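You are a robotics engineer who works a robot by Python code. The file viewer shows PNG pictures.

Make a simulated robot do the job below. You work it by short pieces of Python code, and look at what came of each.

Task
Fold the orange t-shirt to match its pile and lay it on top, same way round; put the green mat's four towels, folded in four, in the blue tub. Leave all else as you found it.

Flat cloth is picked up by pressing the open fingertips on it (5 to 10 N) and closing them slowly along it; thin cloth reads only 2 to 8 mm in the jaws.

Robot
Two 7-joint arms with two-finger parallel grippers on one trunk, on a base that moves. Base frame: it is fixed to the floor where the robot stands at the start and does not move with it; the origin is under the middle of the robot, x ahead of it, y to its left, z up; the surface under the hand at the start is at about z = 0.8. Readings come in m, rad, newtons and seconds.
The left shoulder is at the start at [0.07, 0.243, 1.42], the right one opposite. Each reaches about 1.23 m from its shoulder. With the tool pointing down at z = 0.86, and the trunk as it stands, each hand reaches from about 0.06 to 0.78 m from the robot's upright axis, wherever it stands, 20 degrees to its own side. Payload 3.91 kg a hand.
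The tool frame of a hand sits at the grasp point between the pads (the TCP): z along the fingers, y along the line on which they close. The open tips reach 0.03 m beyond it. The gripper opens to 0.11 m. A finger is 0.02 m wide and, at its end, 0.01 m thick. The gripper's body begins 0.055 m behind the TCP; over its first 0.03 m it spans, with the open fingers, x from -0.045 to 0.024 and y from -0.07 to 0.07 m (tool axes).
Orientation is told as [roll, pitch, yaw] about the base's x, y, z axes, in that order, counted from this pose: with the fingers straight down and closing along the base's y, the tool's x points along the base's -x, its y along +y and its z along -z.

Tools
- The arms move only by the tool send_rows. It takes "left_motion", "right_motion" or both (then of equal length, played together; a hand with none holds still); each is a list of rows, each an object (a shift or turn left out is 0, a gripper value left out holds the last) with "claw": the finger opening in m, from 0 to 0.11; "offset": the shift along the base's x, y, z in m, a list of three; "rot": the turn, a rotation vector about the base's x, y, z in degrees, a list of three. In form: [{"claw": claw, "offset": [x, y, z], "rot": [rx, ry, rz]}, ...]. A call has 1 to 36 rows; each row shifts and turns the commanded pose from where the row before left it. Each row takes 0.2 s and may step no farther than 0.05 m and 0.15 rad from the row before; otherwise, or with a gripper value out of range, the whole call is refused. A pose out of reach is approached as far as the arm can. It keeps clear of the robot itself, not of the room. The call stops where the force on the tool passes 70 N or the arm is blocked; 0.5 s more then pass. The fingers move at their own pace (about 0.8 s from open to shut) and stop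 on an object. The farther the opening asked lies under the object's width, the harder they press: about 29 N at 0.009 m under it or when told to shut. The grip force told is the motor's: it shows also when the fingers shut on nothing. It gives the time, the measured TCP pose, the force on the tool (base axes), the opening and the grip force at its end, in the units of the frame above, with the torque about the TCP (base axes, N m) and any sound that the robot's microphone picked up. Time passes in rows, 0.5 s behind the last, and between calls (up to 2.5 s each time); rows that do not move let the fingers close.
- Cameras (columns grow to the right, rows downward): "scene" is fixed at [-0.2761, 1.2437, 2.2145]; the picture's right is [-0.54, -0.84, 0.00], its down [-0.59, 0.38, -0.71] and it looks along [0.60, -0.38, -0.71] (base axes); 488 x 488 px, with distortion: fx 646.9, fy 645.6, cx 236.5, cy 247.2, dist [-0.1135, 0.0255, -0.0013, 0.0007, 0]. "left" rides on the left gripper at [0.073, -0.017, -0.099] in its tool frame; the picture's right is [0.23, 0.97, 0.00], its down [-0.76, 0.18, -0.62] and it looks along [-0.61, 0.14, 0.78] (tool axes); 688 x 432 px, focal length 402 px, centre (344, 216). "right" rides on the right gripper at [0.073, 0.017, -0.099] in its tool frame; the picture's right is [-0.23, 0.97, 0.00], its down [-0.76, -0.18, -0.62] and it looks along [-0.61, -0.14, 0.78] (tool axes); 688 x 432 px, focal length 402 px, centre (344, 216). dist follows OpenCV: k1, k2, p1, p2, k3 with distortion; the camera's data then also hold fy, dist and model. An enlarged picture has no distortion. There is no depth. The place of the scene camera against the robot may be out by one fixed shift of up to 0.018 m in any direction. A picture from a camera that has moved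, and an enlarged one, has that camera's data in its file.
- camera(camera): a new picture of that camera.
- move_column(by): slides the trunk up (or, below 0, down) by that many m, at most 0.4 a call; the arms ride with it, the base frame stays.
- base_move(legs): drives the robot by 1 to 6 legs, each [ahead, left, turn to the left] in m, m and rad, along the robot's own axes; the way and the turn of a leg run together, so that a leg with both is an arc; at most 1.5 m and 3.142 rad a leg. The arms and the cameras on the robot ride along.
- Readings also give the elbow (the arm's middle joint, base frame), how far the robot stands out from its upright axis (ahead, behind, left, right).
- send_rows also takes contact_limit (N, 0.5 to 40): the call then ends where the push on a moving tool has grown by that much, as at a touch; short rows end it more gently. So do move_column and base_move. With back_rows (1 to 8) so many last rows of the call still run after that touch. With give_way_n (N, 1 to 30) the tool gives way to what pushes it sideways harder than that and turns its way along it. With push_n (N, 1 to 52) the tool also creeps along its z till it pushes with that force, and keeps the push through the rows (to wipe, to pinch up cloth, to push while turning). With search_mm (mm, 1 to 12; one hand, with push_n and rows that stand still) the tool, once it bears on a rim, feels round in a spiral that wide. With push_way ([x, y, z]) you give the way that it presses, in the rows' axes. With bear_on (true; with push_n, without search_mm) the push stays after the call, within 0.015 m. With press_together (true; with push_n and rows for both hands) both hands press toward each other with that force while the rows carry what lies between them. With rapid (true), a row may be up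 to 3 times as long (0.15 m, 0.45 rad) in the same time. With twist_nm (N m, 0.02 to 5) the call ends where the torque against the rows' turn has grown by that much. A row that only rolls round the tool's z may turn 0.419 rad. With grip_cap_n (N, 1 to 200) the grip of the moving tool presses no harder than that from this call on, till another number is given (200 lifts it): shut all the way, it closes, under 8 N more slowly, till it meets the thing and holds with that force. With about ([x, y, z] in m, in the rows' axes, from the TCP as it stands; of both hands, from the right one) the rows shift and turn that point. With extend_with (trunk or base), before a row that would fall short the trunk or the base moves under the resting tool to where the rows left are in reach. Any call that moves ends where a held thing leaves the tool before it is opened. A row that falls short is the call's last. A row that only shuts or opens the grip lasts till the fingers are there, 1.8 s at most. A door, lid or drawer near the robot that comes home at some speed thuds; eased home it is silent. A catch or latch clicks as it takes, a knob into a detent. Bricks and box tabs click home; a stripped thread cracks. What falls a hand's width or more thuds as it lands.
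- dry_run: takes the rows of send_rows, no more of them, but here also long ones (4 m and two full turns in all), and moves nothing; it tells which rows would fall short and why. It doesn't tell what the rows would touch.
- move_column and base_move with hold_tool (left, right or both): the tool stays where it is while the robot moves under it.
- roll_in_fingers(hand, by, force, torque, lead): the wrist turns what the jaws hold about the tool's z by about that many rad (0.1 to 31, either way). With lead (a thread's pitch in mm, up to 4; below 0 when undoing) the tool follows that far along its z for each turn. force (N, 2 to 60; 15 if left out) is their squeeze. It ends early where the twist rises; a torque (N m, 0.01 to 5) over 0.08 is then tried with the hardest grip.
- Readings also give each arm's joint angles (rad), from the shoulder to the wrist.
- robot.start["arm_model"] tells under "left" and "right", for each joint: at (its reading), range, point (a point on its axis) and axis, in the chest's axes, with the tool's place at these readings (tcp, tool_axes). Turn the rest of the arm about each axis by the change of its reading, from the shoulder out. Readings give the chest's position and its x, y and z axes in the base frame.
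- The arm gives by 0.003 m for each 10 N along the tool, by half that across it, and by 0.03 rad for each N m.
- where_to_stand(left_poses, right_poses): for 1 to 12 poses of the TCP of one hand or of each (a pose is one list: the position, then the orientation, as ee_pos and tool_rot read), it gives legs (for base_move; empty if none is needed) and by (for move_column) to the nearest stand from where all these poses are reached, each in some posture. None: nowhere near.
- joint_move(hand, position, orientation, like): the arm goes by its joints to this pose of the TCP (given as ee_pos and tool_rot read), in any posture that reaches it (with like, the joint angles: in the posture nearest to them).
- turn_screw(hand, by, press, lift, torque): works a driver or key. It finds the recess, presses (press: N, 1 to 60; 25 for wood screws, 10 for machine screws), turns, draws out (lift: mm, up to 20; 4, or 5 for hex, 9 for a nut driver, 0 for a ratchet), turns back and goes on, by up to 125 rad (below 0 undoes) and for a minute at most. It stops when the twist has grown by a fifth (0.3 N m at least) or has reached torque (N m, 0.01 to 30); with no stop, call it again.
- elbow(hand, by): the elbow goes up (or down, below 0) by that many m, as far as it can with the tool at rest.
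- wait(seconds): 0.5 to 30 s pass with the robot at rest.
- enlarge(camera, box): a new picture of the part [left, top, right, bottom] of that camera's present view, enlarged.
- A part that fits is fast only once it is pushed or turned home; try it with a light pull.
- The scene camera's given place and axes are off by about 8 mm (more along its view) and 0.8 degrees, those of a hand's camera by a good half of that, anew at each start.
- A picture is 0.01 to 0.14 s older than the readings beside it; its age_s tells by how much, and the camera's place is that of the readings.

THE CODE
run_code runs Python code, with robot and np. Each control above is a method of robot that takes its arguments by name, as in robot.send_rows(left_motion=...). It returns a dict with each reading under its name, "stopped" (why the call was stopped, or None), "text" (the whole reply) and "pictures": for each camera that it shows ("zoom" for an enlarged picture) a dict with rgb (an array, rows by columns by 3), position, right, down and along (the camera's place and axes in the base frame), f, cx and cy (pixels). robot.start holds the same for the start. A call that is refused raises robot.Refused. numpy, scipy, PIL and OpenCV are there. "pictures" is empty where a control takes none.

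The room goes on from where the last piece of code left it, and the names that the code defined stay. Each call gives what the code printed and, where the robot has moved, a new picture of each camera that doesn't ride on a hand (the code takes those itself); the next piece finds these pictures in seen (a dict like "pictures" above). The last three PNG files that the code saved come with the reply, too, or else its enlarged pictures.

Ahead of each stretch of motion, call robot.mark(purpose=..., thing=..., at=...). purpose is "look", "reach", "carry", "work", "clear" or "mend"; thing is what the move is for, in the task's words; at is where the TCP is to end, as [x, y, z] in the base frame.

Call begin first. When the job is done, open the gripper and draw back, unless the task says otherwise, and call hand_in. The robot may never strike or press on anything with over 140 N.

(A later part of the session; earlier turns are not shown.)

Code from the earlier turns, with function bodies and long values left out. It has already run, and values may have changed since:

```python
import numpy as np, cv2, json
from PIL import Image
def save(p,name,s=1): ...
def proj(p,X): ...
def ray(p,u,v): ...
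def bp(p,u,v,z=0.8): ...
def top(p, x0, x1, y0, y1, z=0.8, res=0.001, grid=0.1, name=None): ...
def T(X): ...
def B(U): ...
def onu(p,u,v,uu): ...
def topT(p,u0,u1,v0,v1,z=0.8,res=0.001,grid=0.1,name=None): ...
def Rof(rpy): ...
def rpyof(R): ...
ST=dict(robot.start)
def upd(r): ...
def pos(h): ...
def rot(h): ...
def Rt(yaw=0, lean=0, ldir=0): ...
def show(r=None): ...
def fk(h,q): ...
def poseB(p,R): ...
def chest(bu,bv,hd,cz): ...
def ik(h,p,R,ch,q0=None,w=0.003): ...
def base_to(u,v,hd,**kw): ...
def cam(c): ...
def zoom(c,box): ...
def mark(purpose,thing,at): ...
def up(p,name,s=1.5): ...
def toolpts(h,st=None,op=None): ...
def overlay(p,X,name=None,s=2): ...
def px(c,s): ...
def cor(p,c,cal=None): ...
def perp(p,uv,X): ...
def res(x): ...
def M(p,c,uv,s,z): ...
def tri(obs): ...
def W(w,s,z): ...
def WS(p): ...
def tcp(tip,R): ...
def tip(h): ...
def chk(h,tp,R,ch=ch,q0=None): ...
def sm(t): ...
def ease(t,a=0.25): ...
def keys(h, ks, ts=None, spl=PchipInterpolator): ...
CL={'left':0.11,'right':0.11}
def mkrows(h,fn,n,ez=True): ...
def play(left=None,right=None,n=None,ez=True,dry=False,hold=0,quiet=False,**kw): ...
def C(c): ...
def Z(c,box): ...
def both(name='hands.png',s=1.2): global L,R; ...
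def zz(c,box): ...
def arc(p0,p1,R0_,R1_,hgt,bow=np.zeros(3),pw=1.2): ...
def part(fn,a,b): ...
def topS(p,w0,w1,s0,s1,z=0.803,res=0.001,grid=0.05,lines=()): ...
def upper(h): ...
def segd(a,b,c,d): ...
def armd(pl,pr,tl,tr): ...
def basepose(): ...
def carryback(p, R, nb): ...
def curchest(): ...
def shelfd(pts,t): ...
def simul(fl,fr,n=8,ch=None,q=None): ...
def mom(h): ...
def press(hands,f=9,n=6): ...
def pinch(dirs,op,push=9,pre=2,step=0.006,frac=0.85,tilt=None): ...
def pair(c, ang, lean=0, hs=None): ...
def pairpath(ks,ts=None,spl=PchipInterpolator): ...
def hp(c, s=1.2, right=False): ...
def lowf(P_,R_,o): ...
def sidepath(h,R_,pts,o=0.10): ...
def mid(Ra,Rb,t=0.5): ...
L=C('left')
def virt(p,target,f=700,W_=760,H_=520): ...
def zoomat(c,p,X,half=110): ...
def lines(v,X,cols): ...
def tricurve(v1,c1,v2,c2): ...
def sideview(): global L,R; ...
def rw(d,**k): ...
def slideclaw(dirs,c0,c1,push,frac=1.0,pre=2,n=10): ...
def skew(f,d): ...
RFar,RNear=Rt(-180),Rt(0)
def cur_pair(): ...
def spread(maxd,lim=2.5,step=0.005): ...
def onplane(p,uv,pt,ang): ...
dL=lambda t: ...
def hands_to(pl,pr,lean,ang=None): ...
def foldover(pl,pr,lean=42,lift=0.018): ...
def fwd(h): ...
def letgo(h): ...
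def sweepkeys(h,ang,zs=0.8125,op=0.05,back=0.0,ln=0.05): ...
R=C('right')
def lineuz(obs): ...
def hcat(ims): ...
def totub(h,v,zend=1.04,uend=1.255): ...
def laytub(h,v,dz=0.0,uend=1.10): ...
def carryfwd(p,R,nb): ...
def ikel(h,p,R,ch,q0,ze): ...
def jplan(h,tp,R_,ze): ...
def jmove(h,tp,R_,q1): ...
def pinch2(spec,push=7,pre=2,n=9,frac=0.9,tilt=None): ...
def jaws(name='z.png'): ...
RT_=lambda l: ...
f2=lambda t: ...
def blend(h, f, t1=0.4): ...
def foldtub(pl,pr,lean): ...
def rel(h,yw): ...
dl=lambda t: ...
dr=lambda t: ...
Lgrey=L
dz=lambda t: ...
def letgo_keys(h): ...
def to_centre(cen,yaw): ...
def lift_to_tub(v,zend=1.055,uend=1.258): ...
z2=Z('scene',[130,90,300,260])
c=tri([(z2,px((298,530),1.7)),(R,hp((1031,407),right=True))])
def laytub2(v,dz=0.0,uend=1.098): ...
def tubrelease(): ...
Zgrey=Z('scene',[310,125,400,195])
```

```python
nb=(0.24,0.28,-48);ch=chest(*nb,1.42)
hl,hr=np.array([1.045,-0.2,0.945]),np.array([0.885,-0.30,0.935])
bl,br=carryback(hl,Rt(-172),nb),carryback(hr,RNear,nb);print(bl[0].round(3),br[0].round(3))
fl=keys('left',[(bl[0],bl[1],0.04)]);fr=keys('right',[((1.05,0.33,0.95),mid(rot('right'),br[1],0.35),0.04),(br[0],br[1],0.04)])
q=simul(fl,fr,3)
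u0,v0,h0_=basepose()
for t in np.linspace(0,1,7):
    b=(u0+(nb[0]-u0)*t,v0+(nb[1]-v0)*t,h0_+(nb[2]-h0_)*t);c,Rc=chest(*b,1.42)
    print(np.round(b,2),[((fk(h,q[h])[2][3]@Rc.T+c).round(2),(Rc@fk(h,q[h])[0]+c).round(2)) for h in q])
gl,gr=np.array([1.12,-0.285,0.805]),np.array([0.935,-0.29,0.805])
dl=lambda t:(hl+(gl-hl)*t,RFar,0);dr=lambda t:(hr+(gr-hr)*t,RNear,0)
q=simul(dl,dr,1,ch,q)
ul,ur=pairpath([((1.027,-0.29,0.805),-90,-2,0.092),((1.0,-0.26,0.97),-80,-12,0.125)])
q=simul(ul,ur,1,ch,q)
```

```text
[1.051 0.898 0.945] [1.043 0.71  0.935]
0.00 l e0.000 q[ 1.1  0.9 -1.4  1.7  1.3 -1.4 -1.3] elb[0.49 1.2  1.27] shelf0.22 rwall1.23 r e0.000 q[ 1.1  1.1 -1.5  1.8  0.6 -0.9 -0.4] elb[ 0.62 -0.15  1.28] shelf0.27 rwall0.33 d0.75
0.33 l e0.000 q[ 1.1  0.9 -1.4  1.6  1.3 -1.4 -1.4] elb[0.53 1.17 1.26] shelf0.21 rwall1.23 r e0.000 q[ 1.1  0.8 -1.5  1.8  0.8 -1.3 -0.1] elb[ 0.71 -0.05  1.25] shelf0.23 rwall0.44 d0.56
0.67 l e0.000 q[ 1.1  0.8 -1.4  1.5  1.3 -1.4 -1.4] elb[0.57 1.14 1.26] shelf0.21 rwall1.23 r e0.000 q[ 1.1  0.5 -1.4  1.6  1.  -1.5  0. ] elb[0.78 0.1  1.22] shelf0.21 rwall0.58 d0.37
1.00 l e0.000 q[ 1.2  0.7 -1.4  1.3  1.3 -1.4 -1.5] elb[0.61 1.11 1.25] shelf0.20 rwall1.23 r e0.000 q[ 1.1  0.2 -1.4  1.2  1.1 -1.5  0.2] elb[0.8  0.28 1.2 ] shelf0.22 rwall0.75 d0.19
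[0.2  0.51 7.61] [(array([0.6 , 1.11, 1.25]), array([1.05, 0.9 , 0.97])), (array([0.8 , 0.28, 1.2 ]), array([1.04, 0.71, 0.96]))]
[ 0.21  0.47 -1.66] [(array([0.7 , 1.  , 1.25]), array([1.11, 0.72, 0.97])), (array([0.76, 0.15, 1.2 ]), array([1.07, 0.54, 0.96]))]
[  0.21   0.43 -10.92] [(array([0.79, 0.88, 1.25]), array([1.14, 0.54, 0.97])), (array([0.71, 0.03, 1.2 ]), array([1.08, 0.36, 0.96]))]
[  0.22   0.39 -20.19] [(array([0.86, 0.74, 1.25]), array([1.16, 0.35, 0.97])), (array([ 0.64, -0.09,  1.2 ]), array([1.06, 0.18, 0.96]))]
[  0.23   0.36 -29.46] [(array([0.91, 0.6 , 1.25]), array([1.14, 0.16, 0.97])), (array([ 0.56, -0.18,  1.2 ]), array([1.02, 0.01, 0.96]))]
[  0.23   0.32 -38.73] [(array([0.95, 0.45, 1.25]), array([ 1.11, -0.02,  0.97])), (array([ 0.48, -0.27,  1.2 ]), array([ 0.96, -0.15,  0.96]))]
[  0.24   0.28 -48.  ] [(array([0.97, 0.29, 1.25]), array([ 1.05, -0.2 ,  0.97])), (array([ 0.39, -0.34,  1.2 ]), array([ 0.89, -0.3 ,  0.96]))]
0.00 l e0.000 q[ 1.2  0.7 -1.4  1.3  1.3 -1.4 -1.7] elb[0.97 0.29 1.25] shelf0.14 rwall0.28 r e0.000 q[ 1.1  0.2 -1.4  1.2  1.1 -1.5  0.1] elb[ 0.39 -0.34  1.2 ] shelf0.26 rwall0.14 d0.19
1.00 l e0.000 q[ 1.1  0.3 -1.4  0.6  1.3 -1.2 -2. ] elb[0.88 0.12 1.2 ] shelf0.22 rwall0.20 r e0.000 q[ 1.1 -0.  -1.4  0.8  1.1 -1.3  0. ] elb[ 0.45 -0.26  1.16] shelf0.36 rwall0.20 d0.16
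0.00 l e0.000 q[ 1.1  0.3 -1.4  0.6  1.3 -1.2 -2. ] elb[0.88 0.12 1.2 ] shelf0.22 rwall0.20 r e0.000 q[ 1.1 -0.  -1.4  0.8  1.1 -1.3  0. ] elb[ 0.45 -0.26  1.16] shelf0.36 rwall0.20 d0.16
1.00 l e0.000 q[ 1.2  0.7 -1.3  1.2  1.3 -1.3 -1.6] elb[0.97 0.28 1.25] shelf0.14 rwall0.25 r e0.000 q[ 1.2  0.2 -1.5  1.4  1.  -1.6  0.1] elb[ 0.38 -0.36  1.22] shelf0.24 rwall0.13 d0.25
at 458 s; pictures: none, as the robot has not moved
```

```python
nb=(0.24,0.285,-48);ch=chest(*nb,1.42)
hl,hr=np.array([1.06,-0.21,0.945]),np.array([0.90,-0.29,0.94])
bl,br=carryback(hl,Rt(-176),nb),carryback(hr,RNear,nb);print(bl[0].round(3),br[0].round(3))
ql=jplan('left',bl[0],bl[1],1.16);qr=jplan('right',br[0],br[1],1.12)
q={'left':ql,'right':qr}
for t in np.linspace(0,1,5):
    b=(u0+(nb[0]-u0)*t,v0+(nb[1]-v0)*t,h0_+(nb[2]-h0_)*t);c,Rc=chest(*b,1.42)
    print(np.round(b,2),[((fk(h,q[h])[2][3]@Rc.T+c).round(2),(Rc@fk(h,q[h])[0]+c).round(2)) for h in q])
q=simul(dl,dr,1,ch,q);q=simul(ul,ur,1,ch,q)
```

```text
[1.072 0.902 0.945] [1.048 0.725 0.94 ]
left [0.903 0.935 0.969] elb [0.49 1.2  1.27] [0.22 1.23]
left [0.952 0.93  0.972] elb [0.52 1.18 1.25] [0.2  1.23]
left [0.993 0.924 0.973] elb [0.54 1.15 1.23] [0.19 1.23]
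left [1.027 0.918 0.97 ] elb [0.56 1.12 1.21] [0.19 1.23]
left [1.053 0.911 0.961] elb [0.58 1.09 1.18] [0.2  1.23]
left [1.072 0.902 0.945] elb [0.6  1.06 1.16] [0.22 1.23]
[ 0.93  0.56 -0.94  1.26  0.99 -1.62 -1.72]
right [1.064 0.186 0.935] elb [ 0.61 -0.16  1.28] [0.27 0.33]
right [1.115 0.28  0.931] elb [ 0.67 -0.08  1.24] [0.26 0.4 ]
right [1.139 0.385 0.928] elb [0.72 0.01 1.19] [0.25 0.49]
right [1.136 0.497 0.927] elb [0.75 0.11 1.16] [0.25 0.59]
right [1.105 0.612 0.93 ] elb [0.76 0.21 1.13] [0.24 0.7 ]
right [1.048 0.725 0.94 ] elb [0.75 0.32 1.12] [0.22 0.75]
[ 0.94  0.07 -1.01  1.16  0.79 -1.7   0.02]
[0.2  0.51 7.61] [(array([0.59, 1.06, 1.16]), array([1.07, 0.9 , 0.97])), (array([0.75, 0.33, 1.12]), array([1.05, 0.73, 0.97]))]
[ 0.21  0.45 -6.29] [(array([0.73, 0.9 , 1.16]), array([1.15, 0.63, 0.97])), (array([0.7 , 0.14, 1.12]), array([1.08, 0.46, 0.97]))]
[  0.22   0.4  -20.19] [(array([0.83, 0.7 , 1.16]), array([1.18, 0.34, 0.97])), (array([ 0.62, -0.02,  1.12]), array([1.07, 0.2 , 0.97]))]
[  0.23   0.34 -34.1 ] [(array([0.89, 0.49, 1.16]), array([1.14, 0.06, 0.97])), (array([ 0.52, -0.16,  1.12]), array([ 1.01, -0.06,  0.97]))]
[  0.24   0.28 -48.  ] [(array([0.92, 0.27, 1.16]), array([ 1.06, -0.21,  0.97])), (array([ 0.4 , -0.27,  1.12]), array([ 0.9 , -0.29,  0.97]))]
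0.00 l e0.000 q[ 0.9  0.6 -1.   1.3  1.  -1.6 -1.8] elb[0.92 0.27 1.16] shelf0.22 rwall0.27 r e0.000 q[ 0.9  0.1 -1.   1.2  0.8 -1.7  0. ] elb[ 0.4  -0.27  1.12] shelf0.24 rwall0.20 d0.18
1.00 l e0.000 q[ 1.   0.2 -1.   0.5  1.  -1.3 -2.1] elb[0.85 0.11 1.17] shelf0.26 rwall0.20 r e0.000 q[ 0.9 -0.1 -1.1  0.8  0.7 -1.5 -0.1] elb[ 0.45 -0.21  1.11] shelf0.36 rwall0.20 d0.16
0.00 l e0.000 q[ 1.   0.3 -1.   0.6  1.  -1.3 -2.1] elb[0.86 0.12 1.16] shelf0.26 rwall0.20 r e0.000 q[ 0.9 -0.1 -1.1  0.8  0.7 -1.5 -0.1] elb[ 0.45 -0.21  1.11] shelf0.36 rwall0.20 d0.16
1.00 l e0.000 q[ 1.   0.6 -0.9  1.2  1.  -1.4 -1.7] elb[0.93 0.27 1.16] shelf0.20 rwall0.25 r e0.000 q[ 1.   0.1 -1.1  1.4  0.7 -1.7 -0. ] elb[ 0.38 -0.3   1.13] shelf0.24 rwall0.19 d0.24
at 458 s; pictures: none, as the robot has not moved
```

```python
mark('reach','grey towel',(1.06,-0.21,0.975))
jmove('left',bl[0],bl[1],ql)
mark('reach','grey towel',(0.90,-0.29,0.97))
r=jmove('right',br[0],br[1],qr)
base_to(*nb)
both()
Image.fromarray(np.hstack([topT(p_,0.88,1.2,-0.42,-0.2,z=0.806,res=0.0004,grid=0.05) for p_ in(L,R)])).save('t.png')
```

```text
stopped: None  t 460.7
left pos [1.0725 0.9022 0.9751] rpyT [-2.000e-01  1.000e-01 -1.204e+02] F [0.3 0.1 0.4] open 0.0393 grip 0.1 elbow [0.59 1.07 1.16] q [ 0.92  0.57 -0.93  1.3   0.99 -1.64 -1.7 ]
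right pos [1.053  0.1885 0.9532] rpyT [-37.1  -0.2  90.2] F [ 0.5  0.3 -0.1] open 0.0388 grip 0.1 elbow [ 0.61 -0.15  1.29] q [ 1.05  1.1  -1.51  1.81  0.59 -0.9  -0.35]
base [0.2   0.505] 7.6 chest z 1.4226 out [0.98, 0.27, 0.61, 0.79]
stopped: None  t 465.8
left pos [1.0718 0.9043 0.9743] rpyT [-1.000e-01  0.000e+00 -1.204e+02] F [0.6 0.2 0. ] open 0.0393 grip 0.1 elbow [0.59 1.07 1.16] q [ 0.92  0.57 -0.93  1.31  0.99 -1.64 -1.69]
right pos [1.0479 0.7253 0.9697] rpyT [ 0.1  0.2 55.7] F [-0.  -0.1 -0.4] open 0.0388 grip 0.1 elbow [0.75 0.31 1.12] q [ 0.94  0.1  -1.02  1.22  0.81 -1.72  0.04]
base [0.2   0.505] 7.6 chest z 1.4224 out [0.97, 0.27, 0.61, 0.36]
stopped: None  t 468.8
left pos [ 1.0662 -0.204   0.9744] rpyT [ 0.000e+00 -1.000e-01 -1.758e+02] F [ 0.   0.1 -0.2] open 0.0393 grip 0.1 elbow [0.93 0.29 1.16] q [ 0.92  0.57 -0.93  1.31  0.99 -1.64 -1.69]
right pos [ 0.9046 -0.2857  0.9703] rpyT [-0.   0.2  0.2] F [0.2 0.4 0.3] open 0.0388 grip 0.1 elbow [ 0.4  -0.28  1.12] q [ 0.94  0.1  -1.02  1.22  0.81 -1.72  0.04]
base [0.243 0.284] -47.7 chest z 1.4224 out [0.97, 0.27, 0.61, 0.36]
at 469 s; pictures: scene, hands.png, t.png
```

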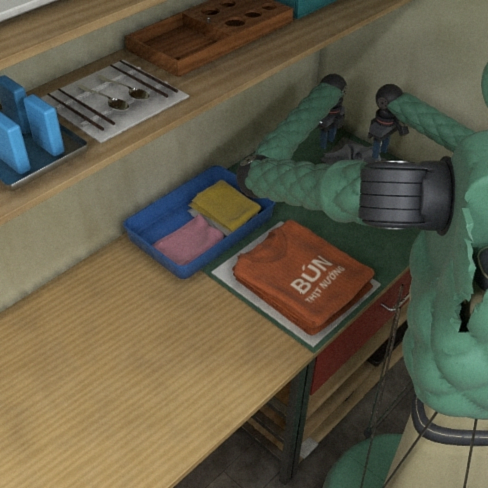

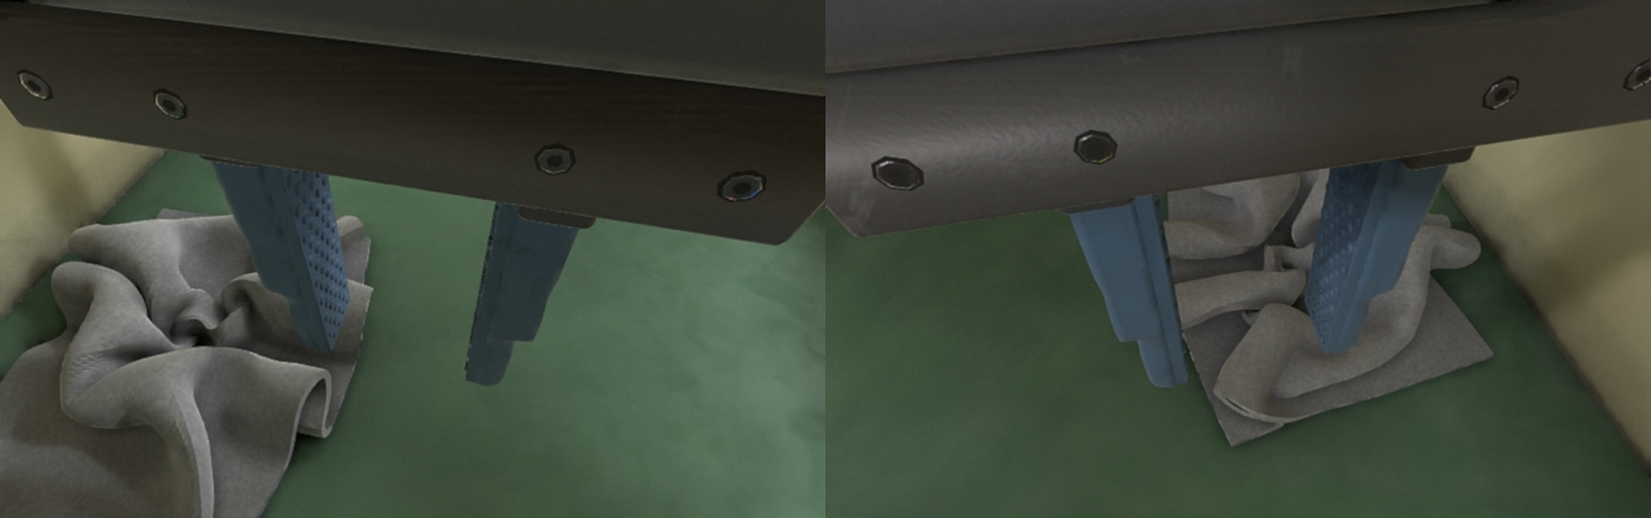

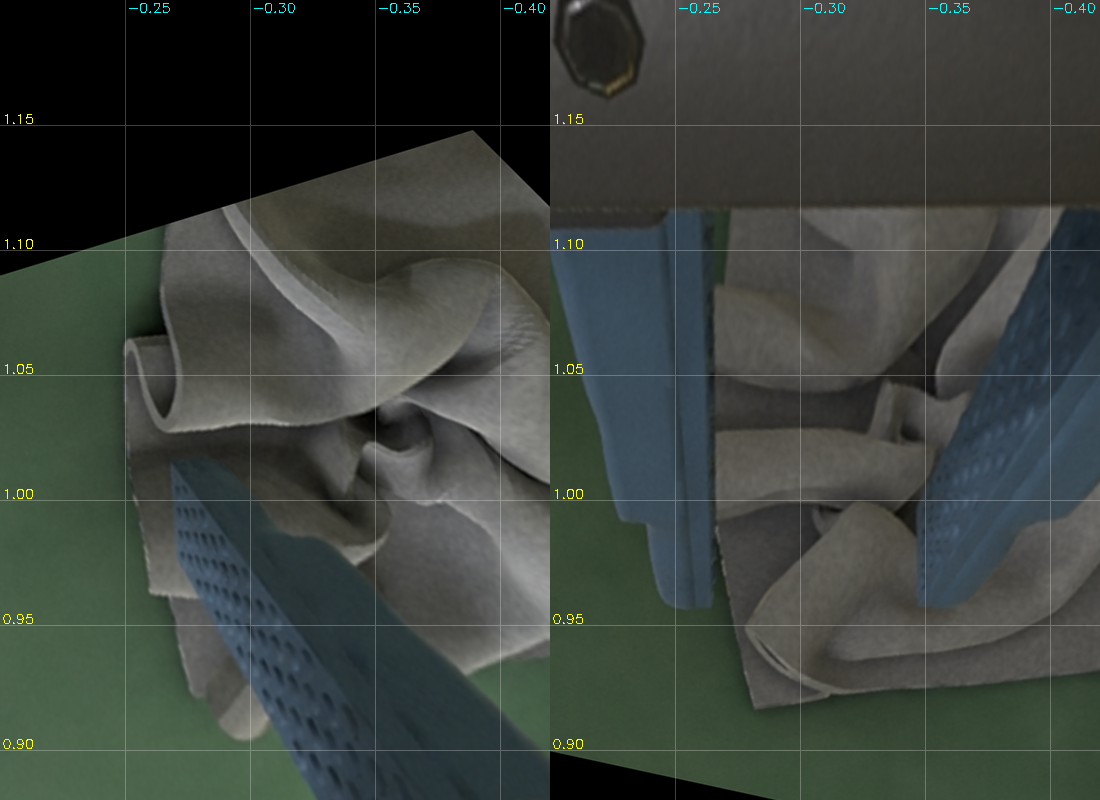

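```python
CL['left']=0.039;CL['right']=0.039
RYl,RYr=Rt(-186,3,84),Rt(10,3,100)
mark('reach','grey towel',(1.117,-0.25,0.89))
play(keys('left',[((1.117,-0.248,0.865),RYl,0.036)]),keys('right',[((0.928,-0.258,0.86),RYr,0.036)]),n=6)
both();jaws()
Image.fromarray(np.hstack([topT(L,1.06,1.18,-0.35,-0.23,z=0.805,res=0.00022,grid=0.02),topT(R,0.88,1.0,-0.36,-0.24,z=0.805,res=0.00022,grid=0.02)])).save('t.png')
```

```text
6 rows
stopped: None  t 471.1
left pos [ 1.1167 -0.2463  0.8948] rpyT [2.90e+00 1.00e-01 1.74e+02] F [ 0.1 -0.2 -0.1] open 0.0362 grip 0.1 elbow [0.91 0.23 1.15] q [ 0.96  0.46 -0.96  0.99  0.97 -1.44 -2.03]
right pos [ 0.9266 -0.2581  0.8896] rpyT [-2.9 -0.2 10.1] F [0.4 0.2 0. ] open 0.0357 grip 0.0 elbow [ 0.41 -0.25  1.1 ] q [ 0.91  0.04 -1.11  1.1   0.74 -1.58 -0.11]
base [0.243 0.284] -47.7 chest z 1.4224 out [1.04, 0.27, 0.55, 0.32]
at 471 s; pictures: scene, hands.png, z.png, t.png
```

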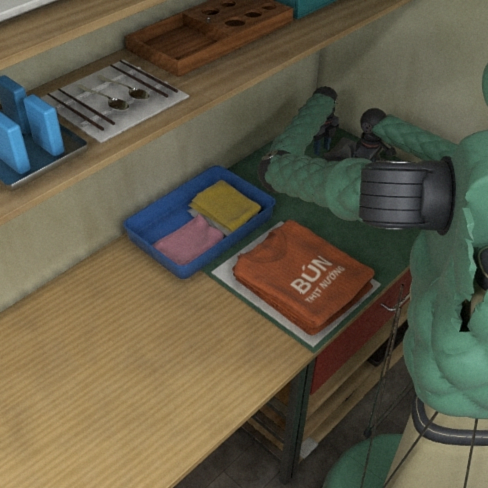

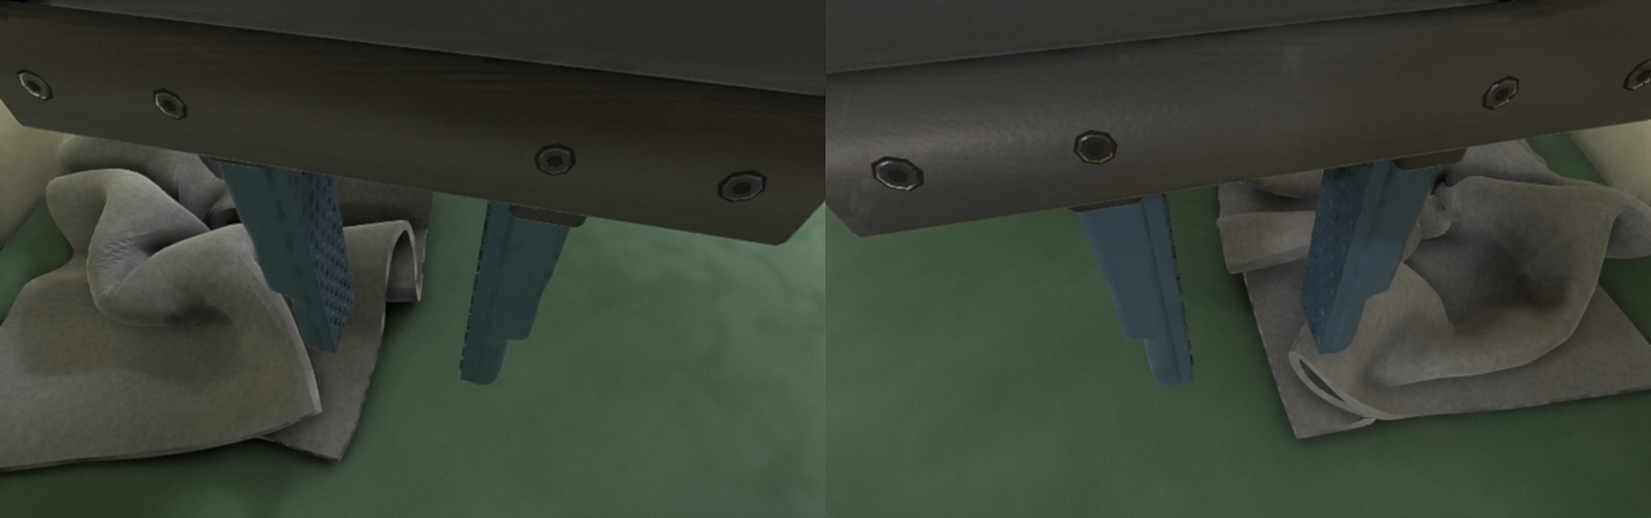

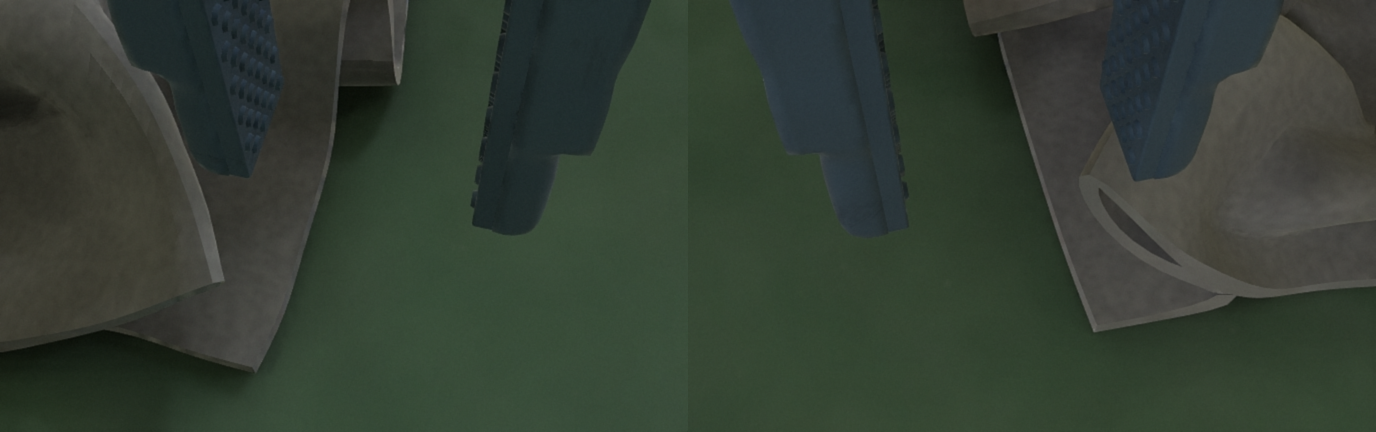

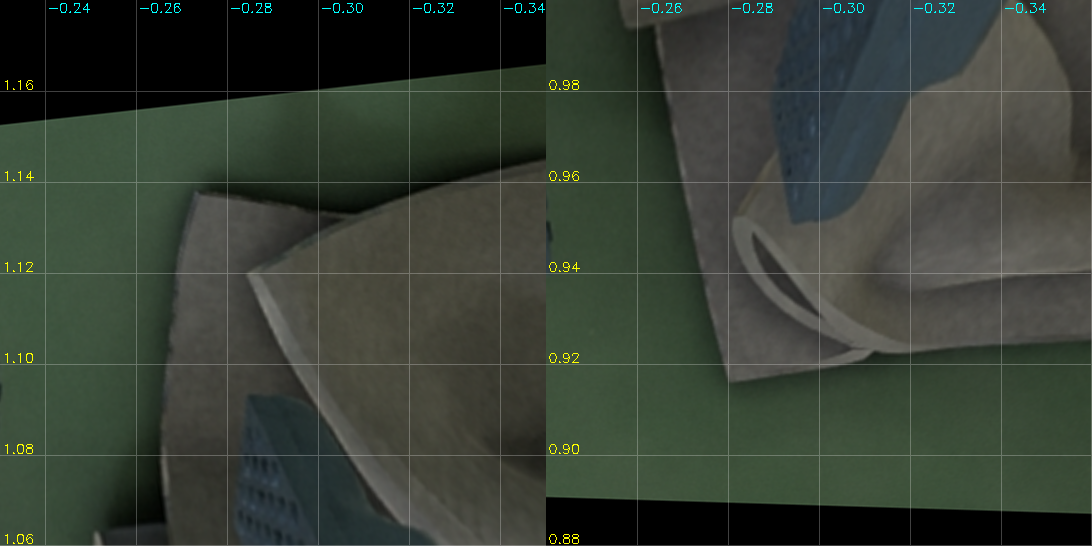

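```python
RYl,RYr=Rt(-188,3,82),Rt(11,3,101)
gl=np.array([1.1205,-0.274,0.809]);gr=np.array([0.9335,-0.279,0.809])
mark('reach','grey towel',tcp(gl,RYl))
play(keys('left',[((1.1245,-0.243,0.82),RYl,0.034),((1.1235,-0.252,0.81),RYl,0.034),(gl,RYl,0.034)],ts=[0.42,0.62,1]),keys('right',[((0.927,-0.247,0.82),RYr,0.034),((0.929,-0.256,0.81),RYr,0.034),(gr,RYr,0.034)],ts=[0.42,0.62,1]),n=8)
both();jaws()
Image.fromarray(np.hstack([topT(L,1.06,1.18,-0.35,-0.23,z=0.805,res=0.00022,grid=0.02),topT(R,0.88,1.0,-0.36,-0.24,z=0.805,res=0.00022,grid=0.02)])).save('t.png')
```

```text
8 rows
stopped: None  t 474.3
left pos [ 1.1189 -0.2752  0.8394] rpyT [3.200e+00 1.000e-01 1.718e+02] F [0.3 0.  0. ] open 0.0332 grip 0.0 elbow [0.88 0.17 1.15] q [ 0.97  0.35 -0.97  0.77  0.96 -1.35 -2.15]
right pos [ 0.9334 -0.2777  0.8387] rpyT [-2.9  0.  11. ] F [-0.1  0.2 -0.1] open 0.0357 grip 0.2 elbow [ 0.43 -0.23  1.1 ] q [ 0.9   0.   -1.11  0.96  0.73 -1.48 -0.2 ]
base [0.243 0.284] -47.7 chest z 1.4224 out [1.07, 0.27, 0.5, 0.32]
at 474 s; pictures: scene, hands.png, z.png, t.png
```

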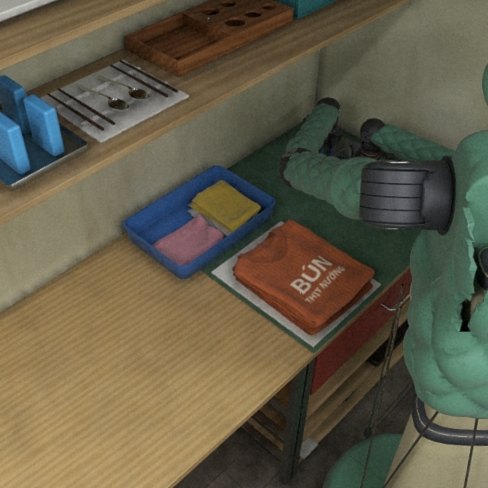

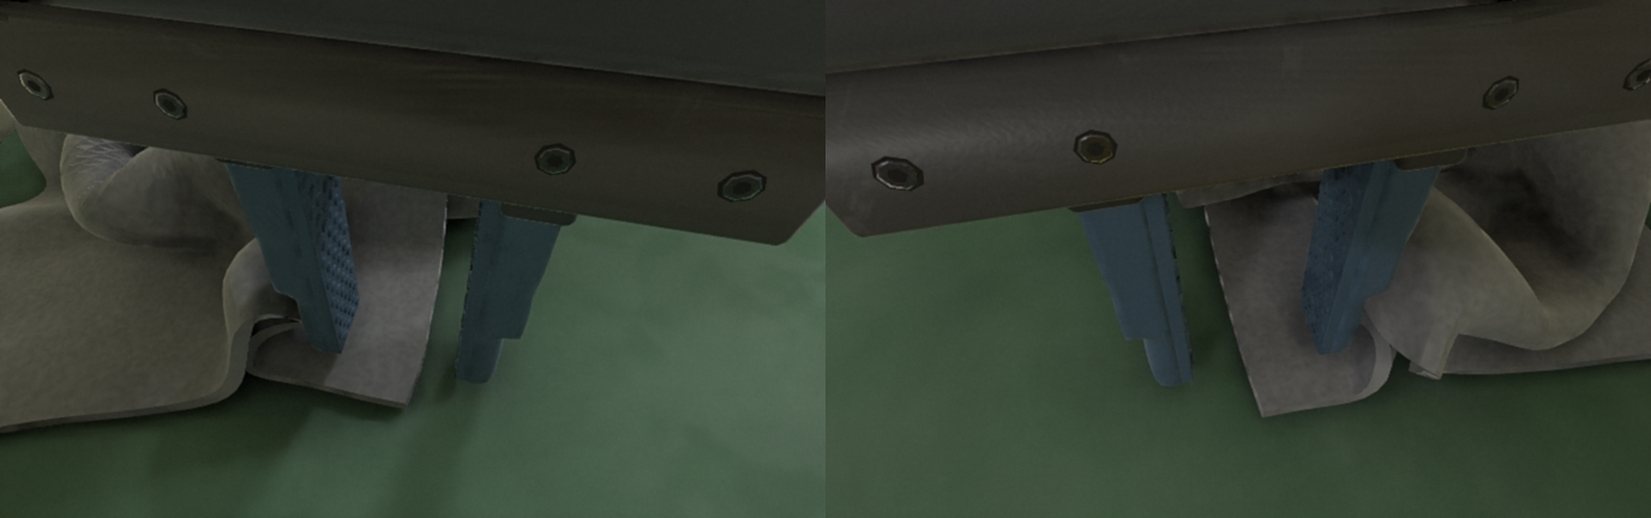

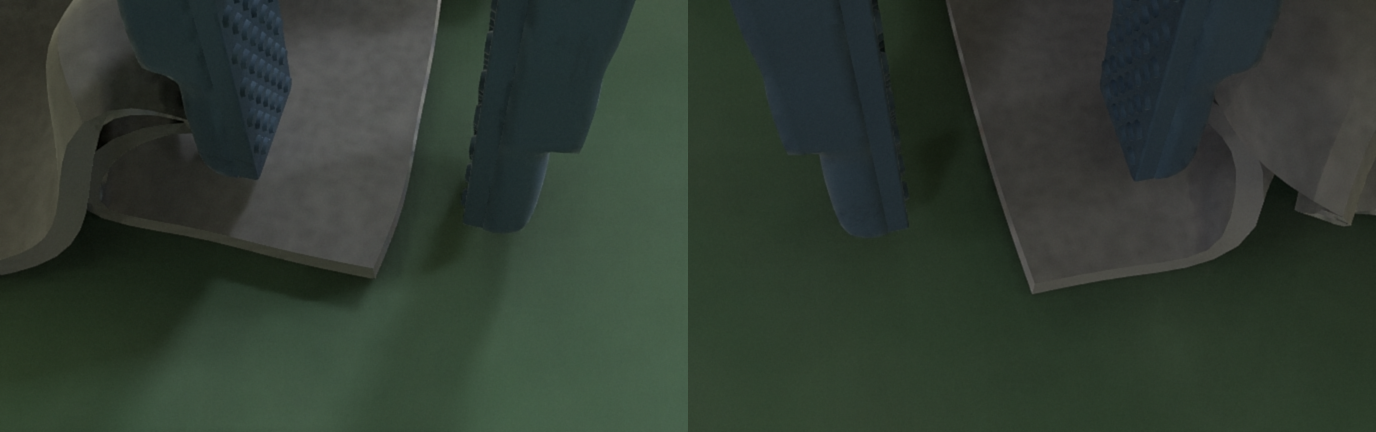

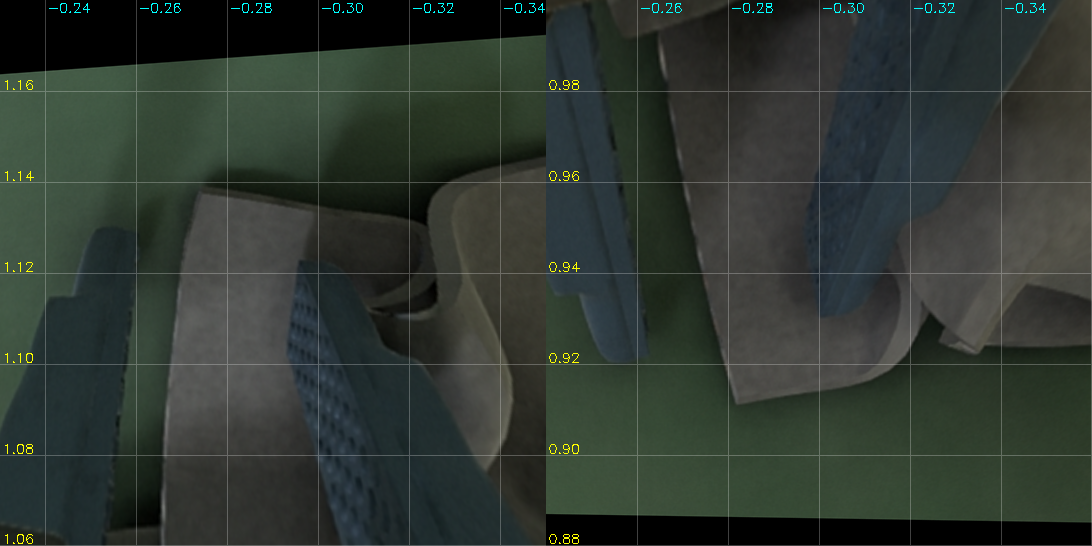

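```python
mark('work','grey towel',(1.117,-0.287,0.833))
pinch2({'left':((-0.139,-0.99),0.0335),'right':((0.19,-0.98),0.0355)},push=7,pre=5,n=6)
jaws()
```

```text
stopped: None  t 477.5
left pos [ 1.1177 -0.287   0.8385] rpyT [2.700e+00 1.000e-01 1.722e+02] F [0.1 7.4 9.6] open 0.0056 grip 19.5 elbow [0.87 0.15 1.15] q [ 0.99  0.3  -0.98  0.69  0.95 -1.34 -2.17]
right pos [ 0.9392 -0.2888  0.8377] rpyT [-2.9 -0.6 11.3] F [ 4.   4.9 11.4] open 0.0039 grip 29.4 elbow [ 0.43 -0.23  1.11] q [ 0.92 -0.01 -1.1   0.9   0.73 -1.45 -0.23]
base [0.243 0.284] -47.7 chest z 1.4225 out [1.08, 0.27, 0.47, 0.32]
at 478 s; pictures: scene, z.png
```

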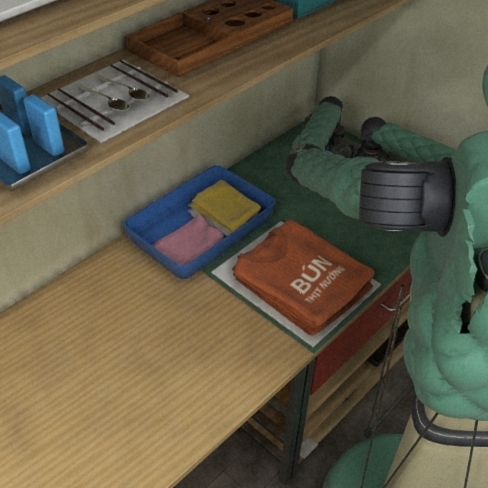

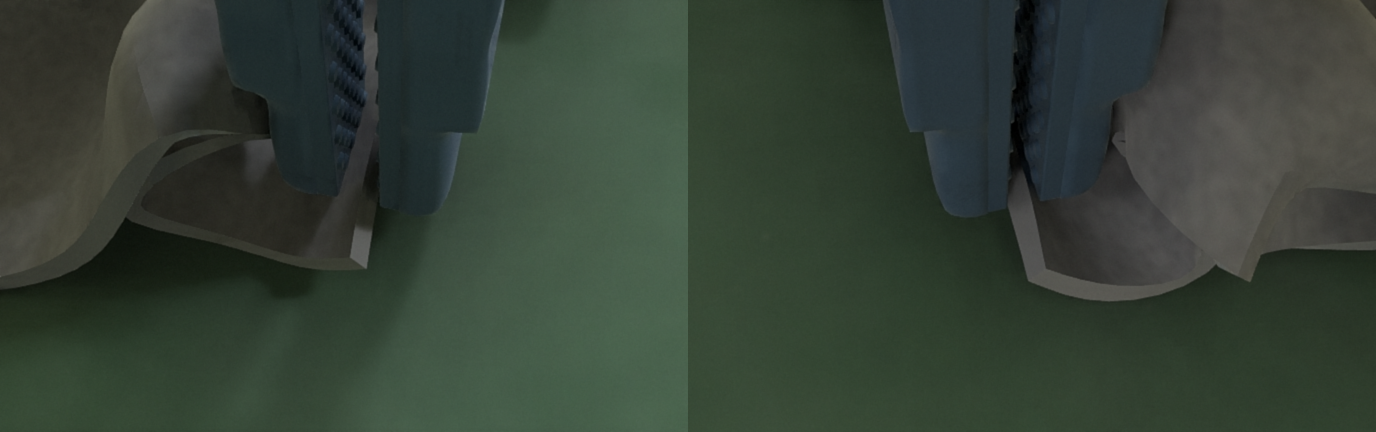

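```python
pl,pr=tip('left'),tip('right');print(pl,pr)
mark('carry','grey towel',(1.02,-0.275,0.885))
play(keys('left',[(pl+[0,0,0.001],None),(pl+[0.001,0.008,0.048],Rt(-185,4,86))],ts=[0.2,1]),keys('right',[(pr+[0,0,0.001],None),(pr+[-0.01,0.008,0.048],Rt(8,4,96))],ts=[0.2,1]),n=5)
both();jaws()
```

```text
[ 1.11761421 -0.28844048  0.80853319] [ 0.93987099 -0.29025573  0.80774082]
5 rows
stopped: None  t 479.1
left pos [ 1.1177 -0.2804  0.8826] rpyT [  4.   -0.2 174.7] F [ 0.1 -0.2  0.1] open 0.0027 grip 28.5 elbow [0.89 0.18 1.16] q [ 0.98  0.38 -0.95  0.86  0.96 -1.4  -2.07]
right pos [ 0.9264 -0.2835  0.8796] rpyT [-4.   0.8  7.7] F [0.  0.1 0.1] open 0.0027 grip 29.3 elbow [ 0.42 -0.24  1.11] q [ 0.92  0.03 -1.09  1.04  0.71 -1.57 -0.12]
base [0.243 0.284] -47.7 chest z 1.4224 out [1.06, 0.27, 0.51, 0.32]
at 480 s; pictures: scene, hands.png, z.png
```

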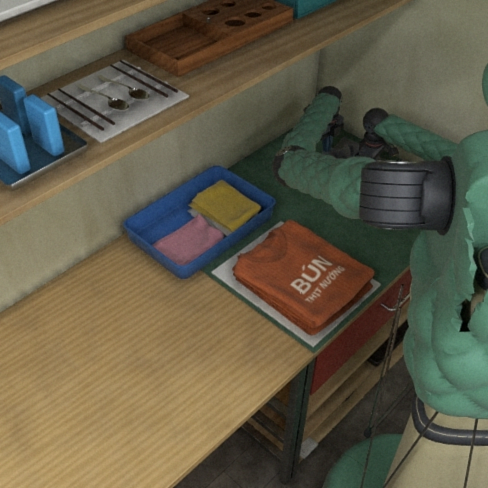

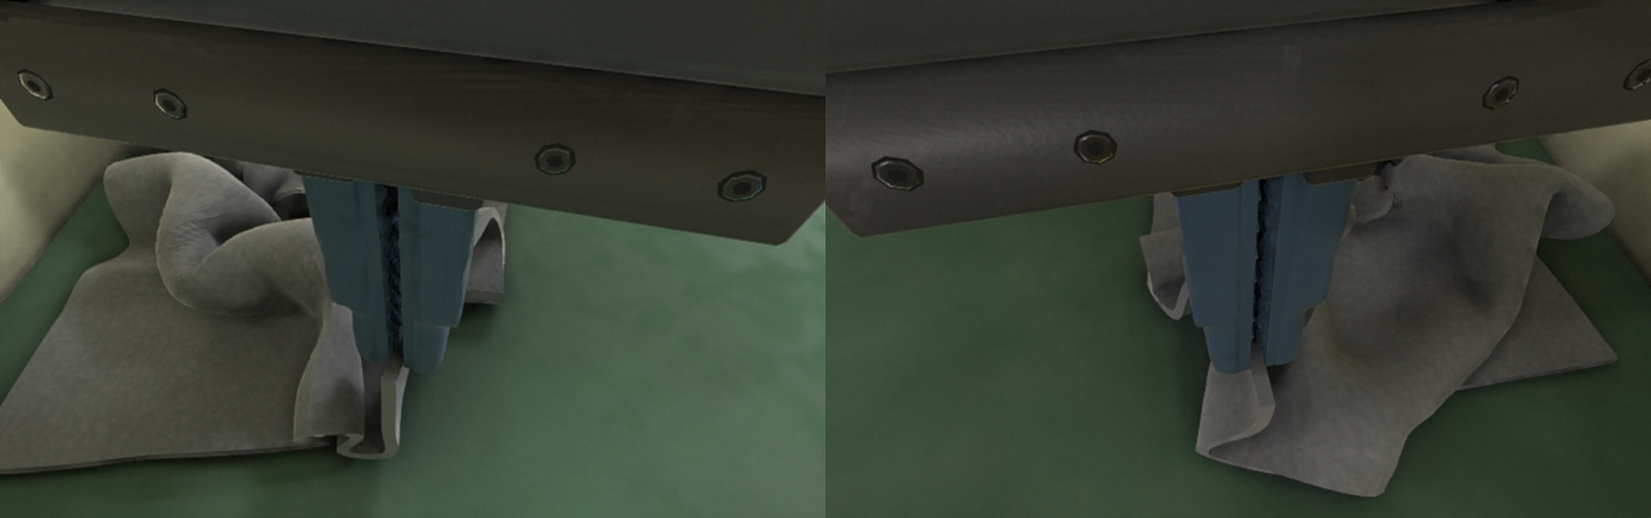

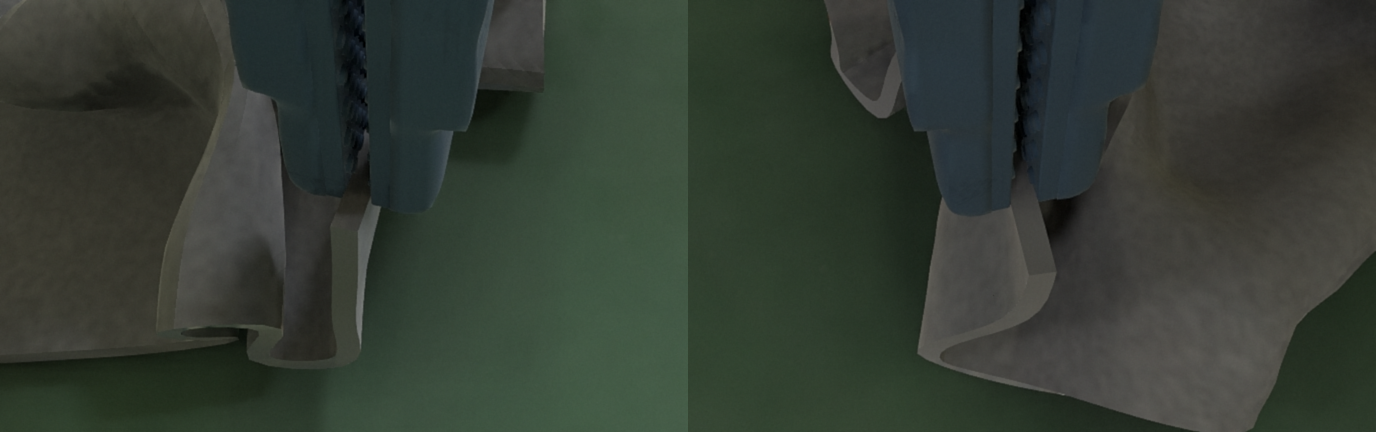

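```python
c0,a0,h0=cur_pair();print(c0,a0,h0)
ul,ur=pairpath([(c0,a0,-4,h0),((1.005,-0.265,0.94),-82,-10,0.118),((0.975,-0.24,1.02),-72,-18,0.14)],ts=[0,0.5,1])
ul,ur=blend('left',ul,0.6),blend('right',ur,0.6)
q=simul(ul,ur,2)
mark('carry','grey towel',(0.92,-0.11,1.05))
r=play(ul,ur,n=7)
if min(ST['left_opening'],ST['right_opening'])>0.002:
    base_to(0.19,0.41,-47.5)
both();print(cur_pair())
```

```text
[ 1.02183284 -0.28409185  0.851175  ] -89.05782490131459 0.09555870083530651
0.00 l e0.000 q[ 1.   0.4 -0.9  0.8  1.  -1.4 -2.1] elb[0.89 0.17 1.16] shelf0.25 rwall0.20 r e0.000 q[ 0.9  0.  -1.1  1.   0.7 -1.5 -0.1] elb[ 0.43 -0.24  1.11] shelf0.32 rwall0.20 d0.17
0.50 l e0.000 q[ 0.9  0.5 -0.9  1.1  1.  -1.5 -1.8] elb[0.92 0.25 1.15] shelf0.23 rwall0.24 r e0.000 q[ 0.9  0.1 -1.1  1.3  0.7 -1.7 -0. ] elb[ 0.39 -0.29  1.11] shelf0.25 rwall0.20 d0.23
1.00 l e0.000 q[ 0.8  0.7 -0.7  1.4  0.9 -1.5 -1.5] elb[0.94 0.34 1.15] shelf0.15 rwall0.30 r e0.000 q[ 1.   0.2 -1.1  1.6  0.7 -1.8 -0.1] elb[ 0.34 -0.33  1.13] shelf0.24 rwall0.15 d0.28
7 rows
stopped: None  t 482.2
left pos [ 1.1055 -0.1879  1.0476] rpyT [  18.4    0.  -161.9] F [ 0.1 -0.4 -0.3] open 0.0027 grip 28.9 elbow [0.94 0.35 1.16] q [ 0.86  0.68 -0.77  1.48  0.96 -1.45 -1.48]
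right pos [ 0.8398 -0.2744  1.0487] rpyT [-18.1   0.1  17.7] F [ 0.2  0.1 -0.4] open 0.0027 grip 28.7 elbow [ 0.34 -0.33  1.14] q [ 0.98  0.25 -1.13  1.6   0.65 -1.8  -0.07]
base [0.243 0.284] -47.7 chest z 1.4217 out [0.97, 0.27, 0.66, 0.43]
stopped: None  t 484.2
left pos [ 1.0526 -0.0586  1.049 ] rpyT [  18.5    0.  -161.7] F [ 0.1  0.1 -0.3] open 0.0027 grip 29.7 elbow [0.88 0.48 1.16] q [ 0.86  0.67 -0.77  1.48  0.96 -1.45 -1.48]
right pos [ 0.7867 -0.1459  1.0497] rpyT [-18.2   0.2  18.3] F [ 0.7 -0.4 -0.3] open 0.0027 grip 28.7 elbow [ 0.28 -0.21  1.14] q [ 0.98  0.25 -1.13  1.6   0.65 -1.8  -0.08]
base [0.188 0.407] -47.6 chest z 1.4218 out [0.97, 0.27, 0.66, 0.43]
(array([ 0.92261552, -0.11125478,  1.02087781]), np.float64(-71.85974644130943), np.float64(0.13997685226178466))
at 484 s; pictures: scene, hands.png
```

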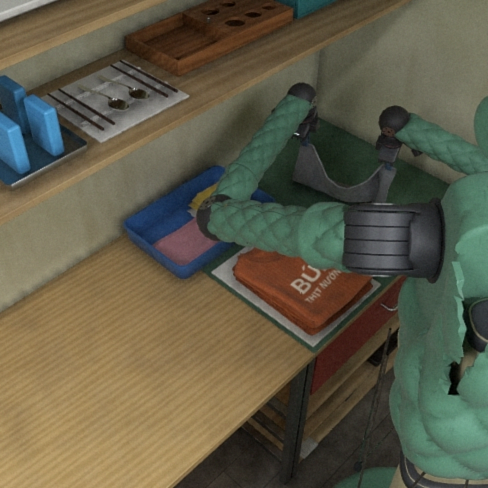

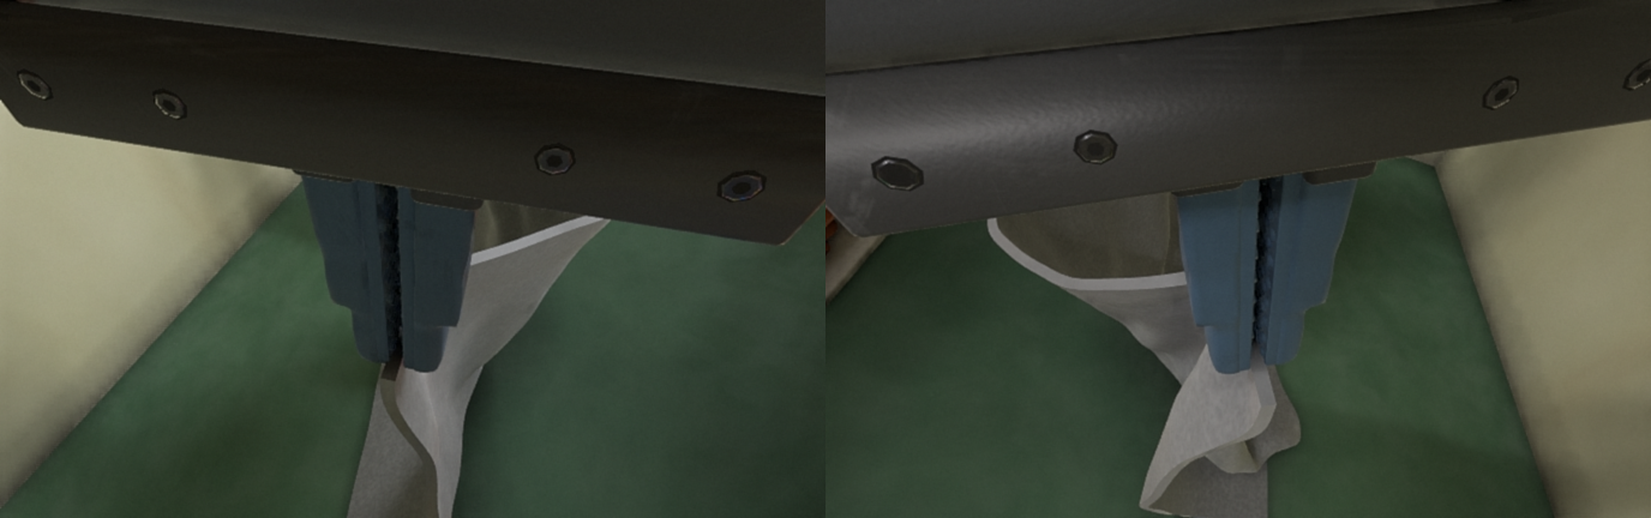

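```python
c0,a0,h0=cur_pair()
ul,ur=pairpath([(c0,a0,-18,h0),((0.82,-0.11,1.085),-62,-27,0.162),((0.72,-0.10,1.185),-52,-34,0.178)],ts=[0,0.5,1])
q=simul(ul,ur,4)
mark('carry','grey towel',(0.71,-0.087,1.21))
r=play(ul,ur,n=10)
both();save(Z('scene',[290,60,470,260]),'z2.png',1.6)
```

```text
0.00 l e0.000 q[ 0.9  0.7 -0.8  1.4  1.  -1.4 -1.5] elb[0.88 0.47 1.16] shelf0.15 rwall0.43 r e0.000 q[ 1.   0.2 -1.1  1.6  0.7 -1.8 -0.1] elb[ 0.29 -0.2   1.14] shelf0.28 rwall0.28 d0.28
0.25 l e0.000 q[ 0.8  0.7 -0.7  1.6  0.9 -1.4 -1.3] elb[0.88 0.51 1.14] shelf0.13 rwall0.44 r e0.000 q[ 1.   0.4 -1.1  1.8  0.6 -1.8 -0.1] elb[ 0.23 -0.24  1.14] shelf0.33 rwall0.25 d0.30
0.50 l e0.000 q[ 0.7  0.7 -0.7  1.8  0.8 -1.5 -1.1] elb[0.88 0.53 1.14] shelf0.13 rwall0.46 r e0.000 q[ 1.   0.5 -1.1  1.9  0.6 -1.8 -0.2] elb[ 0.17 -0.27  1.16] shelf0.38 rwall0.22 d0.32
0.75 l e0.000 q[ 0.7  0.8 -0.7  2.   0.8 -1.6 -0.9] elb[0.88 0.55 1.14] shelf0.16 rwall0.48 r e0.000 q[ 1.   0.6 -1.1  2.1  0.7 -1.8 -0.2] elb[ 0.12 -0.29  1.18] shelf0.43 rwall0.20 d0.34
1.00 l e0.000 q[ 0.7  0.8 -0.7  2.2  0.7 -1.7 -0.8] elb[0.88 0.54 1.14] shelf0.21 rwall0.51 r e0.000 q[ 1.   0.7 -1.1  2.2  0.7 -1.8 -0.3] elb[ 0.07 -0.31  1.21] shelf0.46 rwall0.18 d0.36
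10 rows
stopped: None  t 487.9
left pos [0.8506 0.0234 1.2093] rpyT [ 3.370e+01  1.000e-01 -1.421e+02] F [ 0.1 -0.3 -0.4] open 0.0027 grip 29.1 elbow [0.88 0.55 1.15] q [ 0.75  0.78 -0.68  2.18  0.73 -1.68 -0.74]
right pos [ 0.5706 -0.1963  1.2086] rpyT [-33.8   0.2  37.8] F [ 0.2  0.1 -0.6] open 0.0027 grip 28.8 elbow [ 0.07 -0.31  1.22] q [ 1.03  0.71 -1.06  2.21  0.71 -1.77 -0.31]
base [0.188 0.407] -47.7 chest z 1.4215 out [0.76, 0.27, 0.7, 0.66]
at 489 s; pictures: scene, hands.png, z2.png
```

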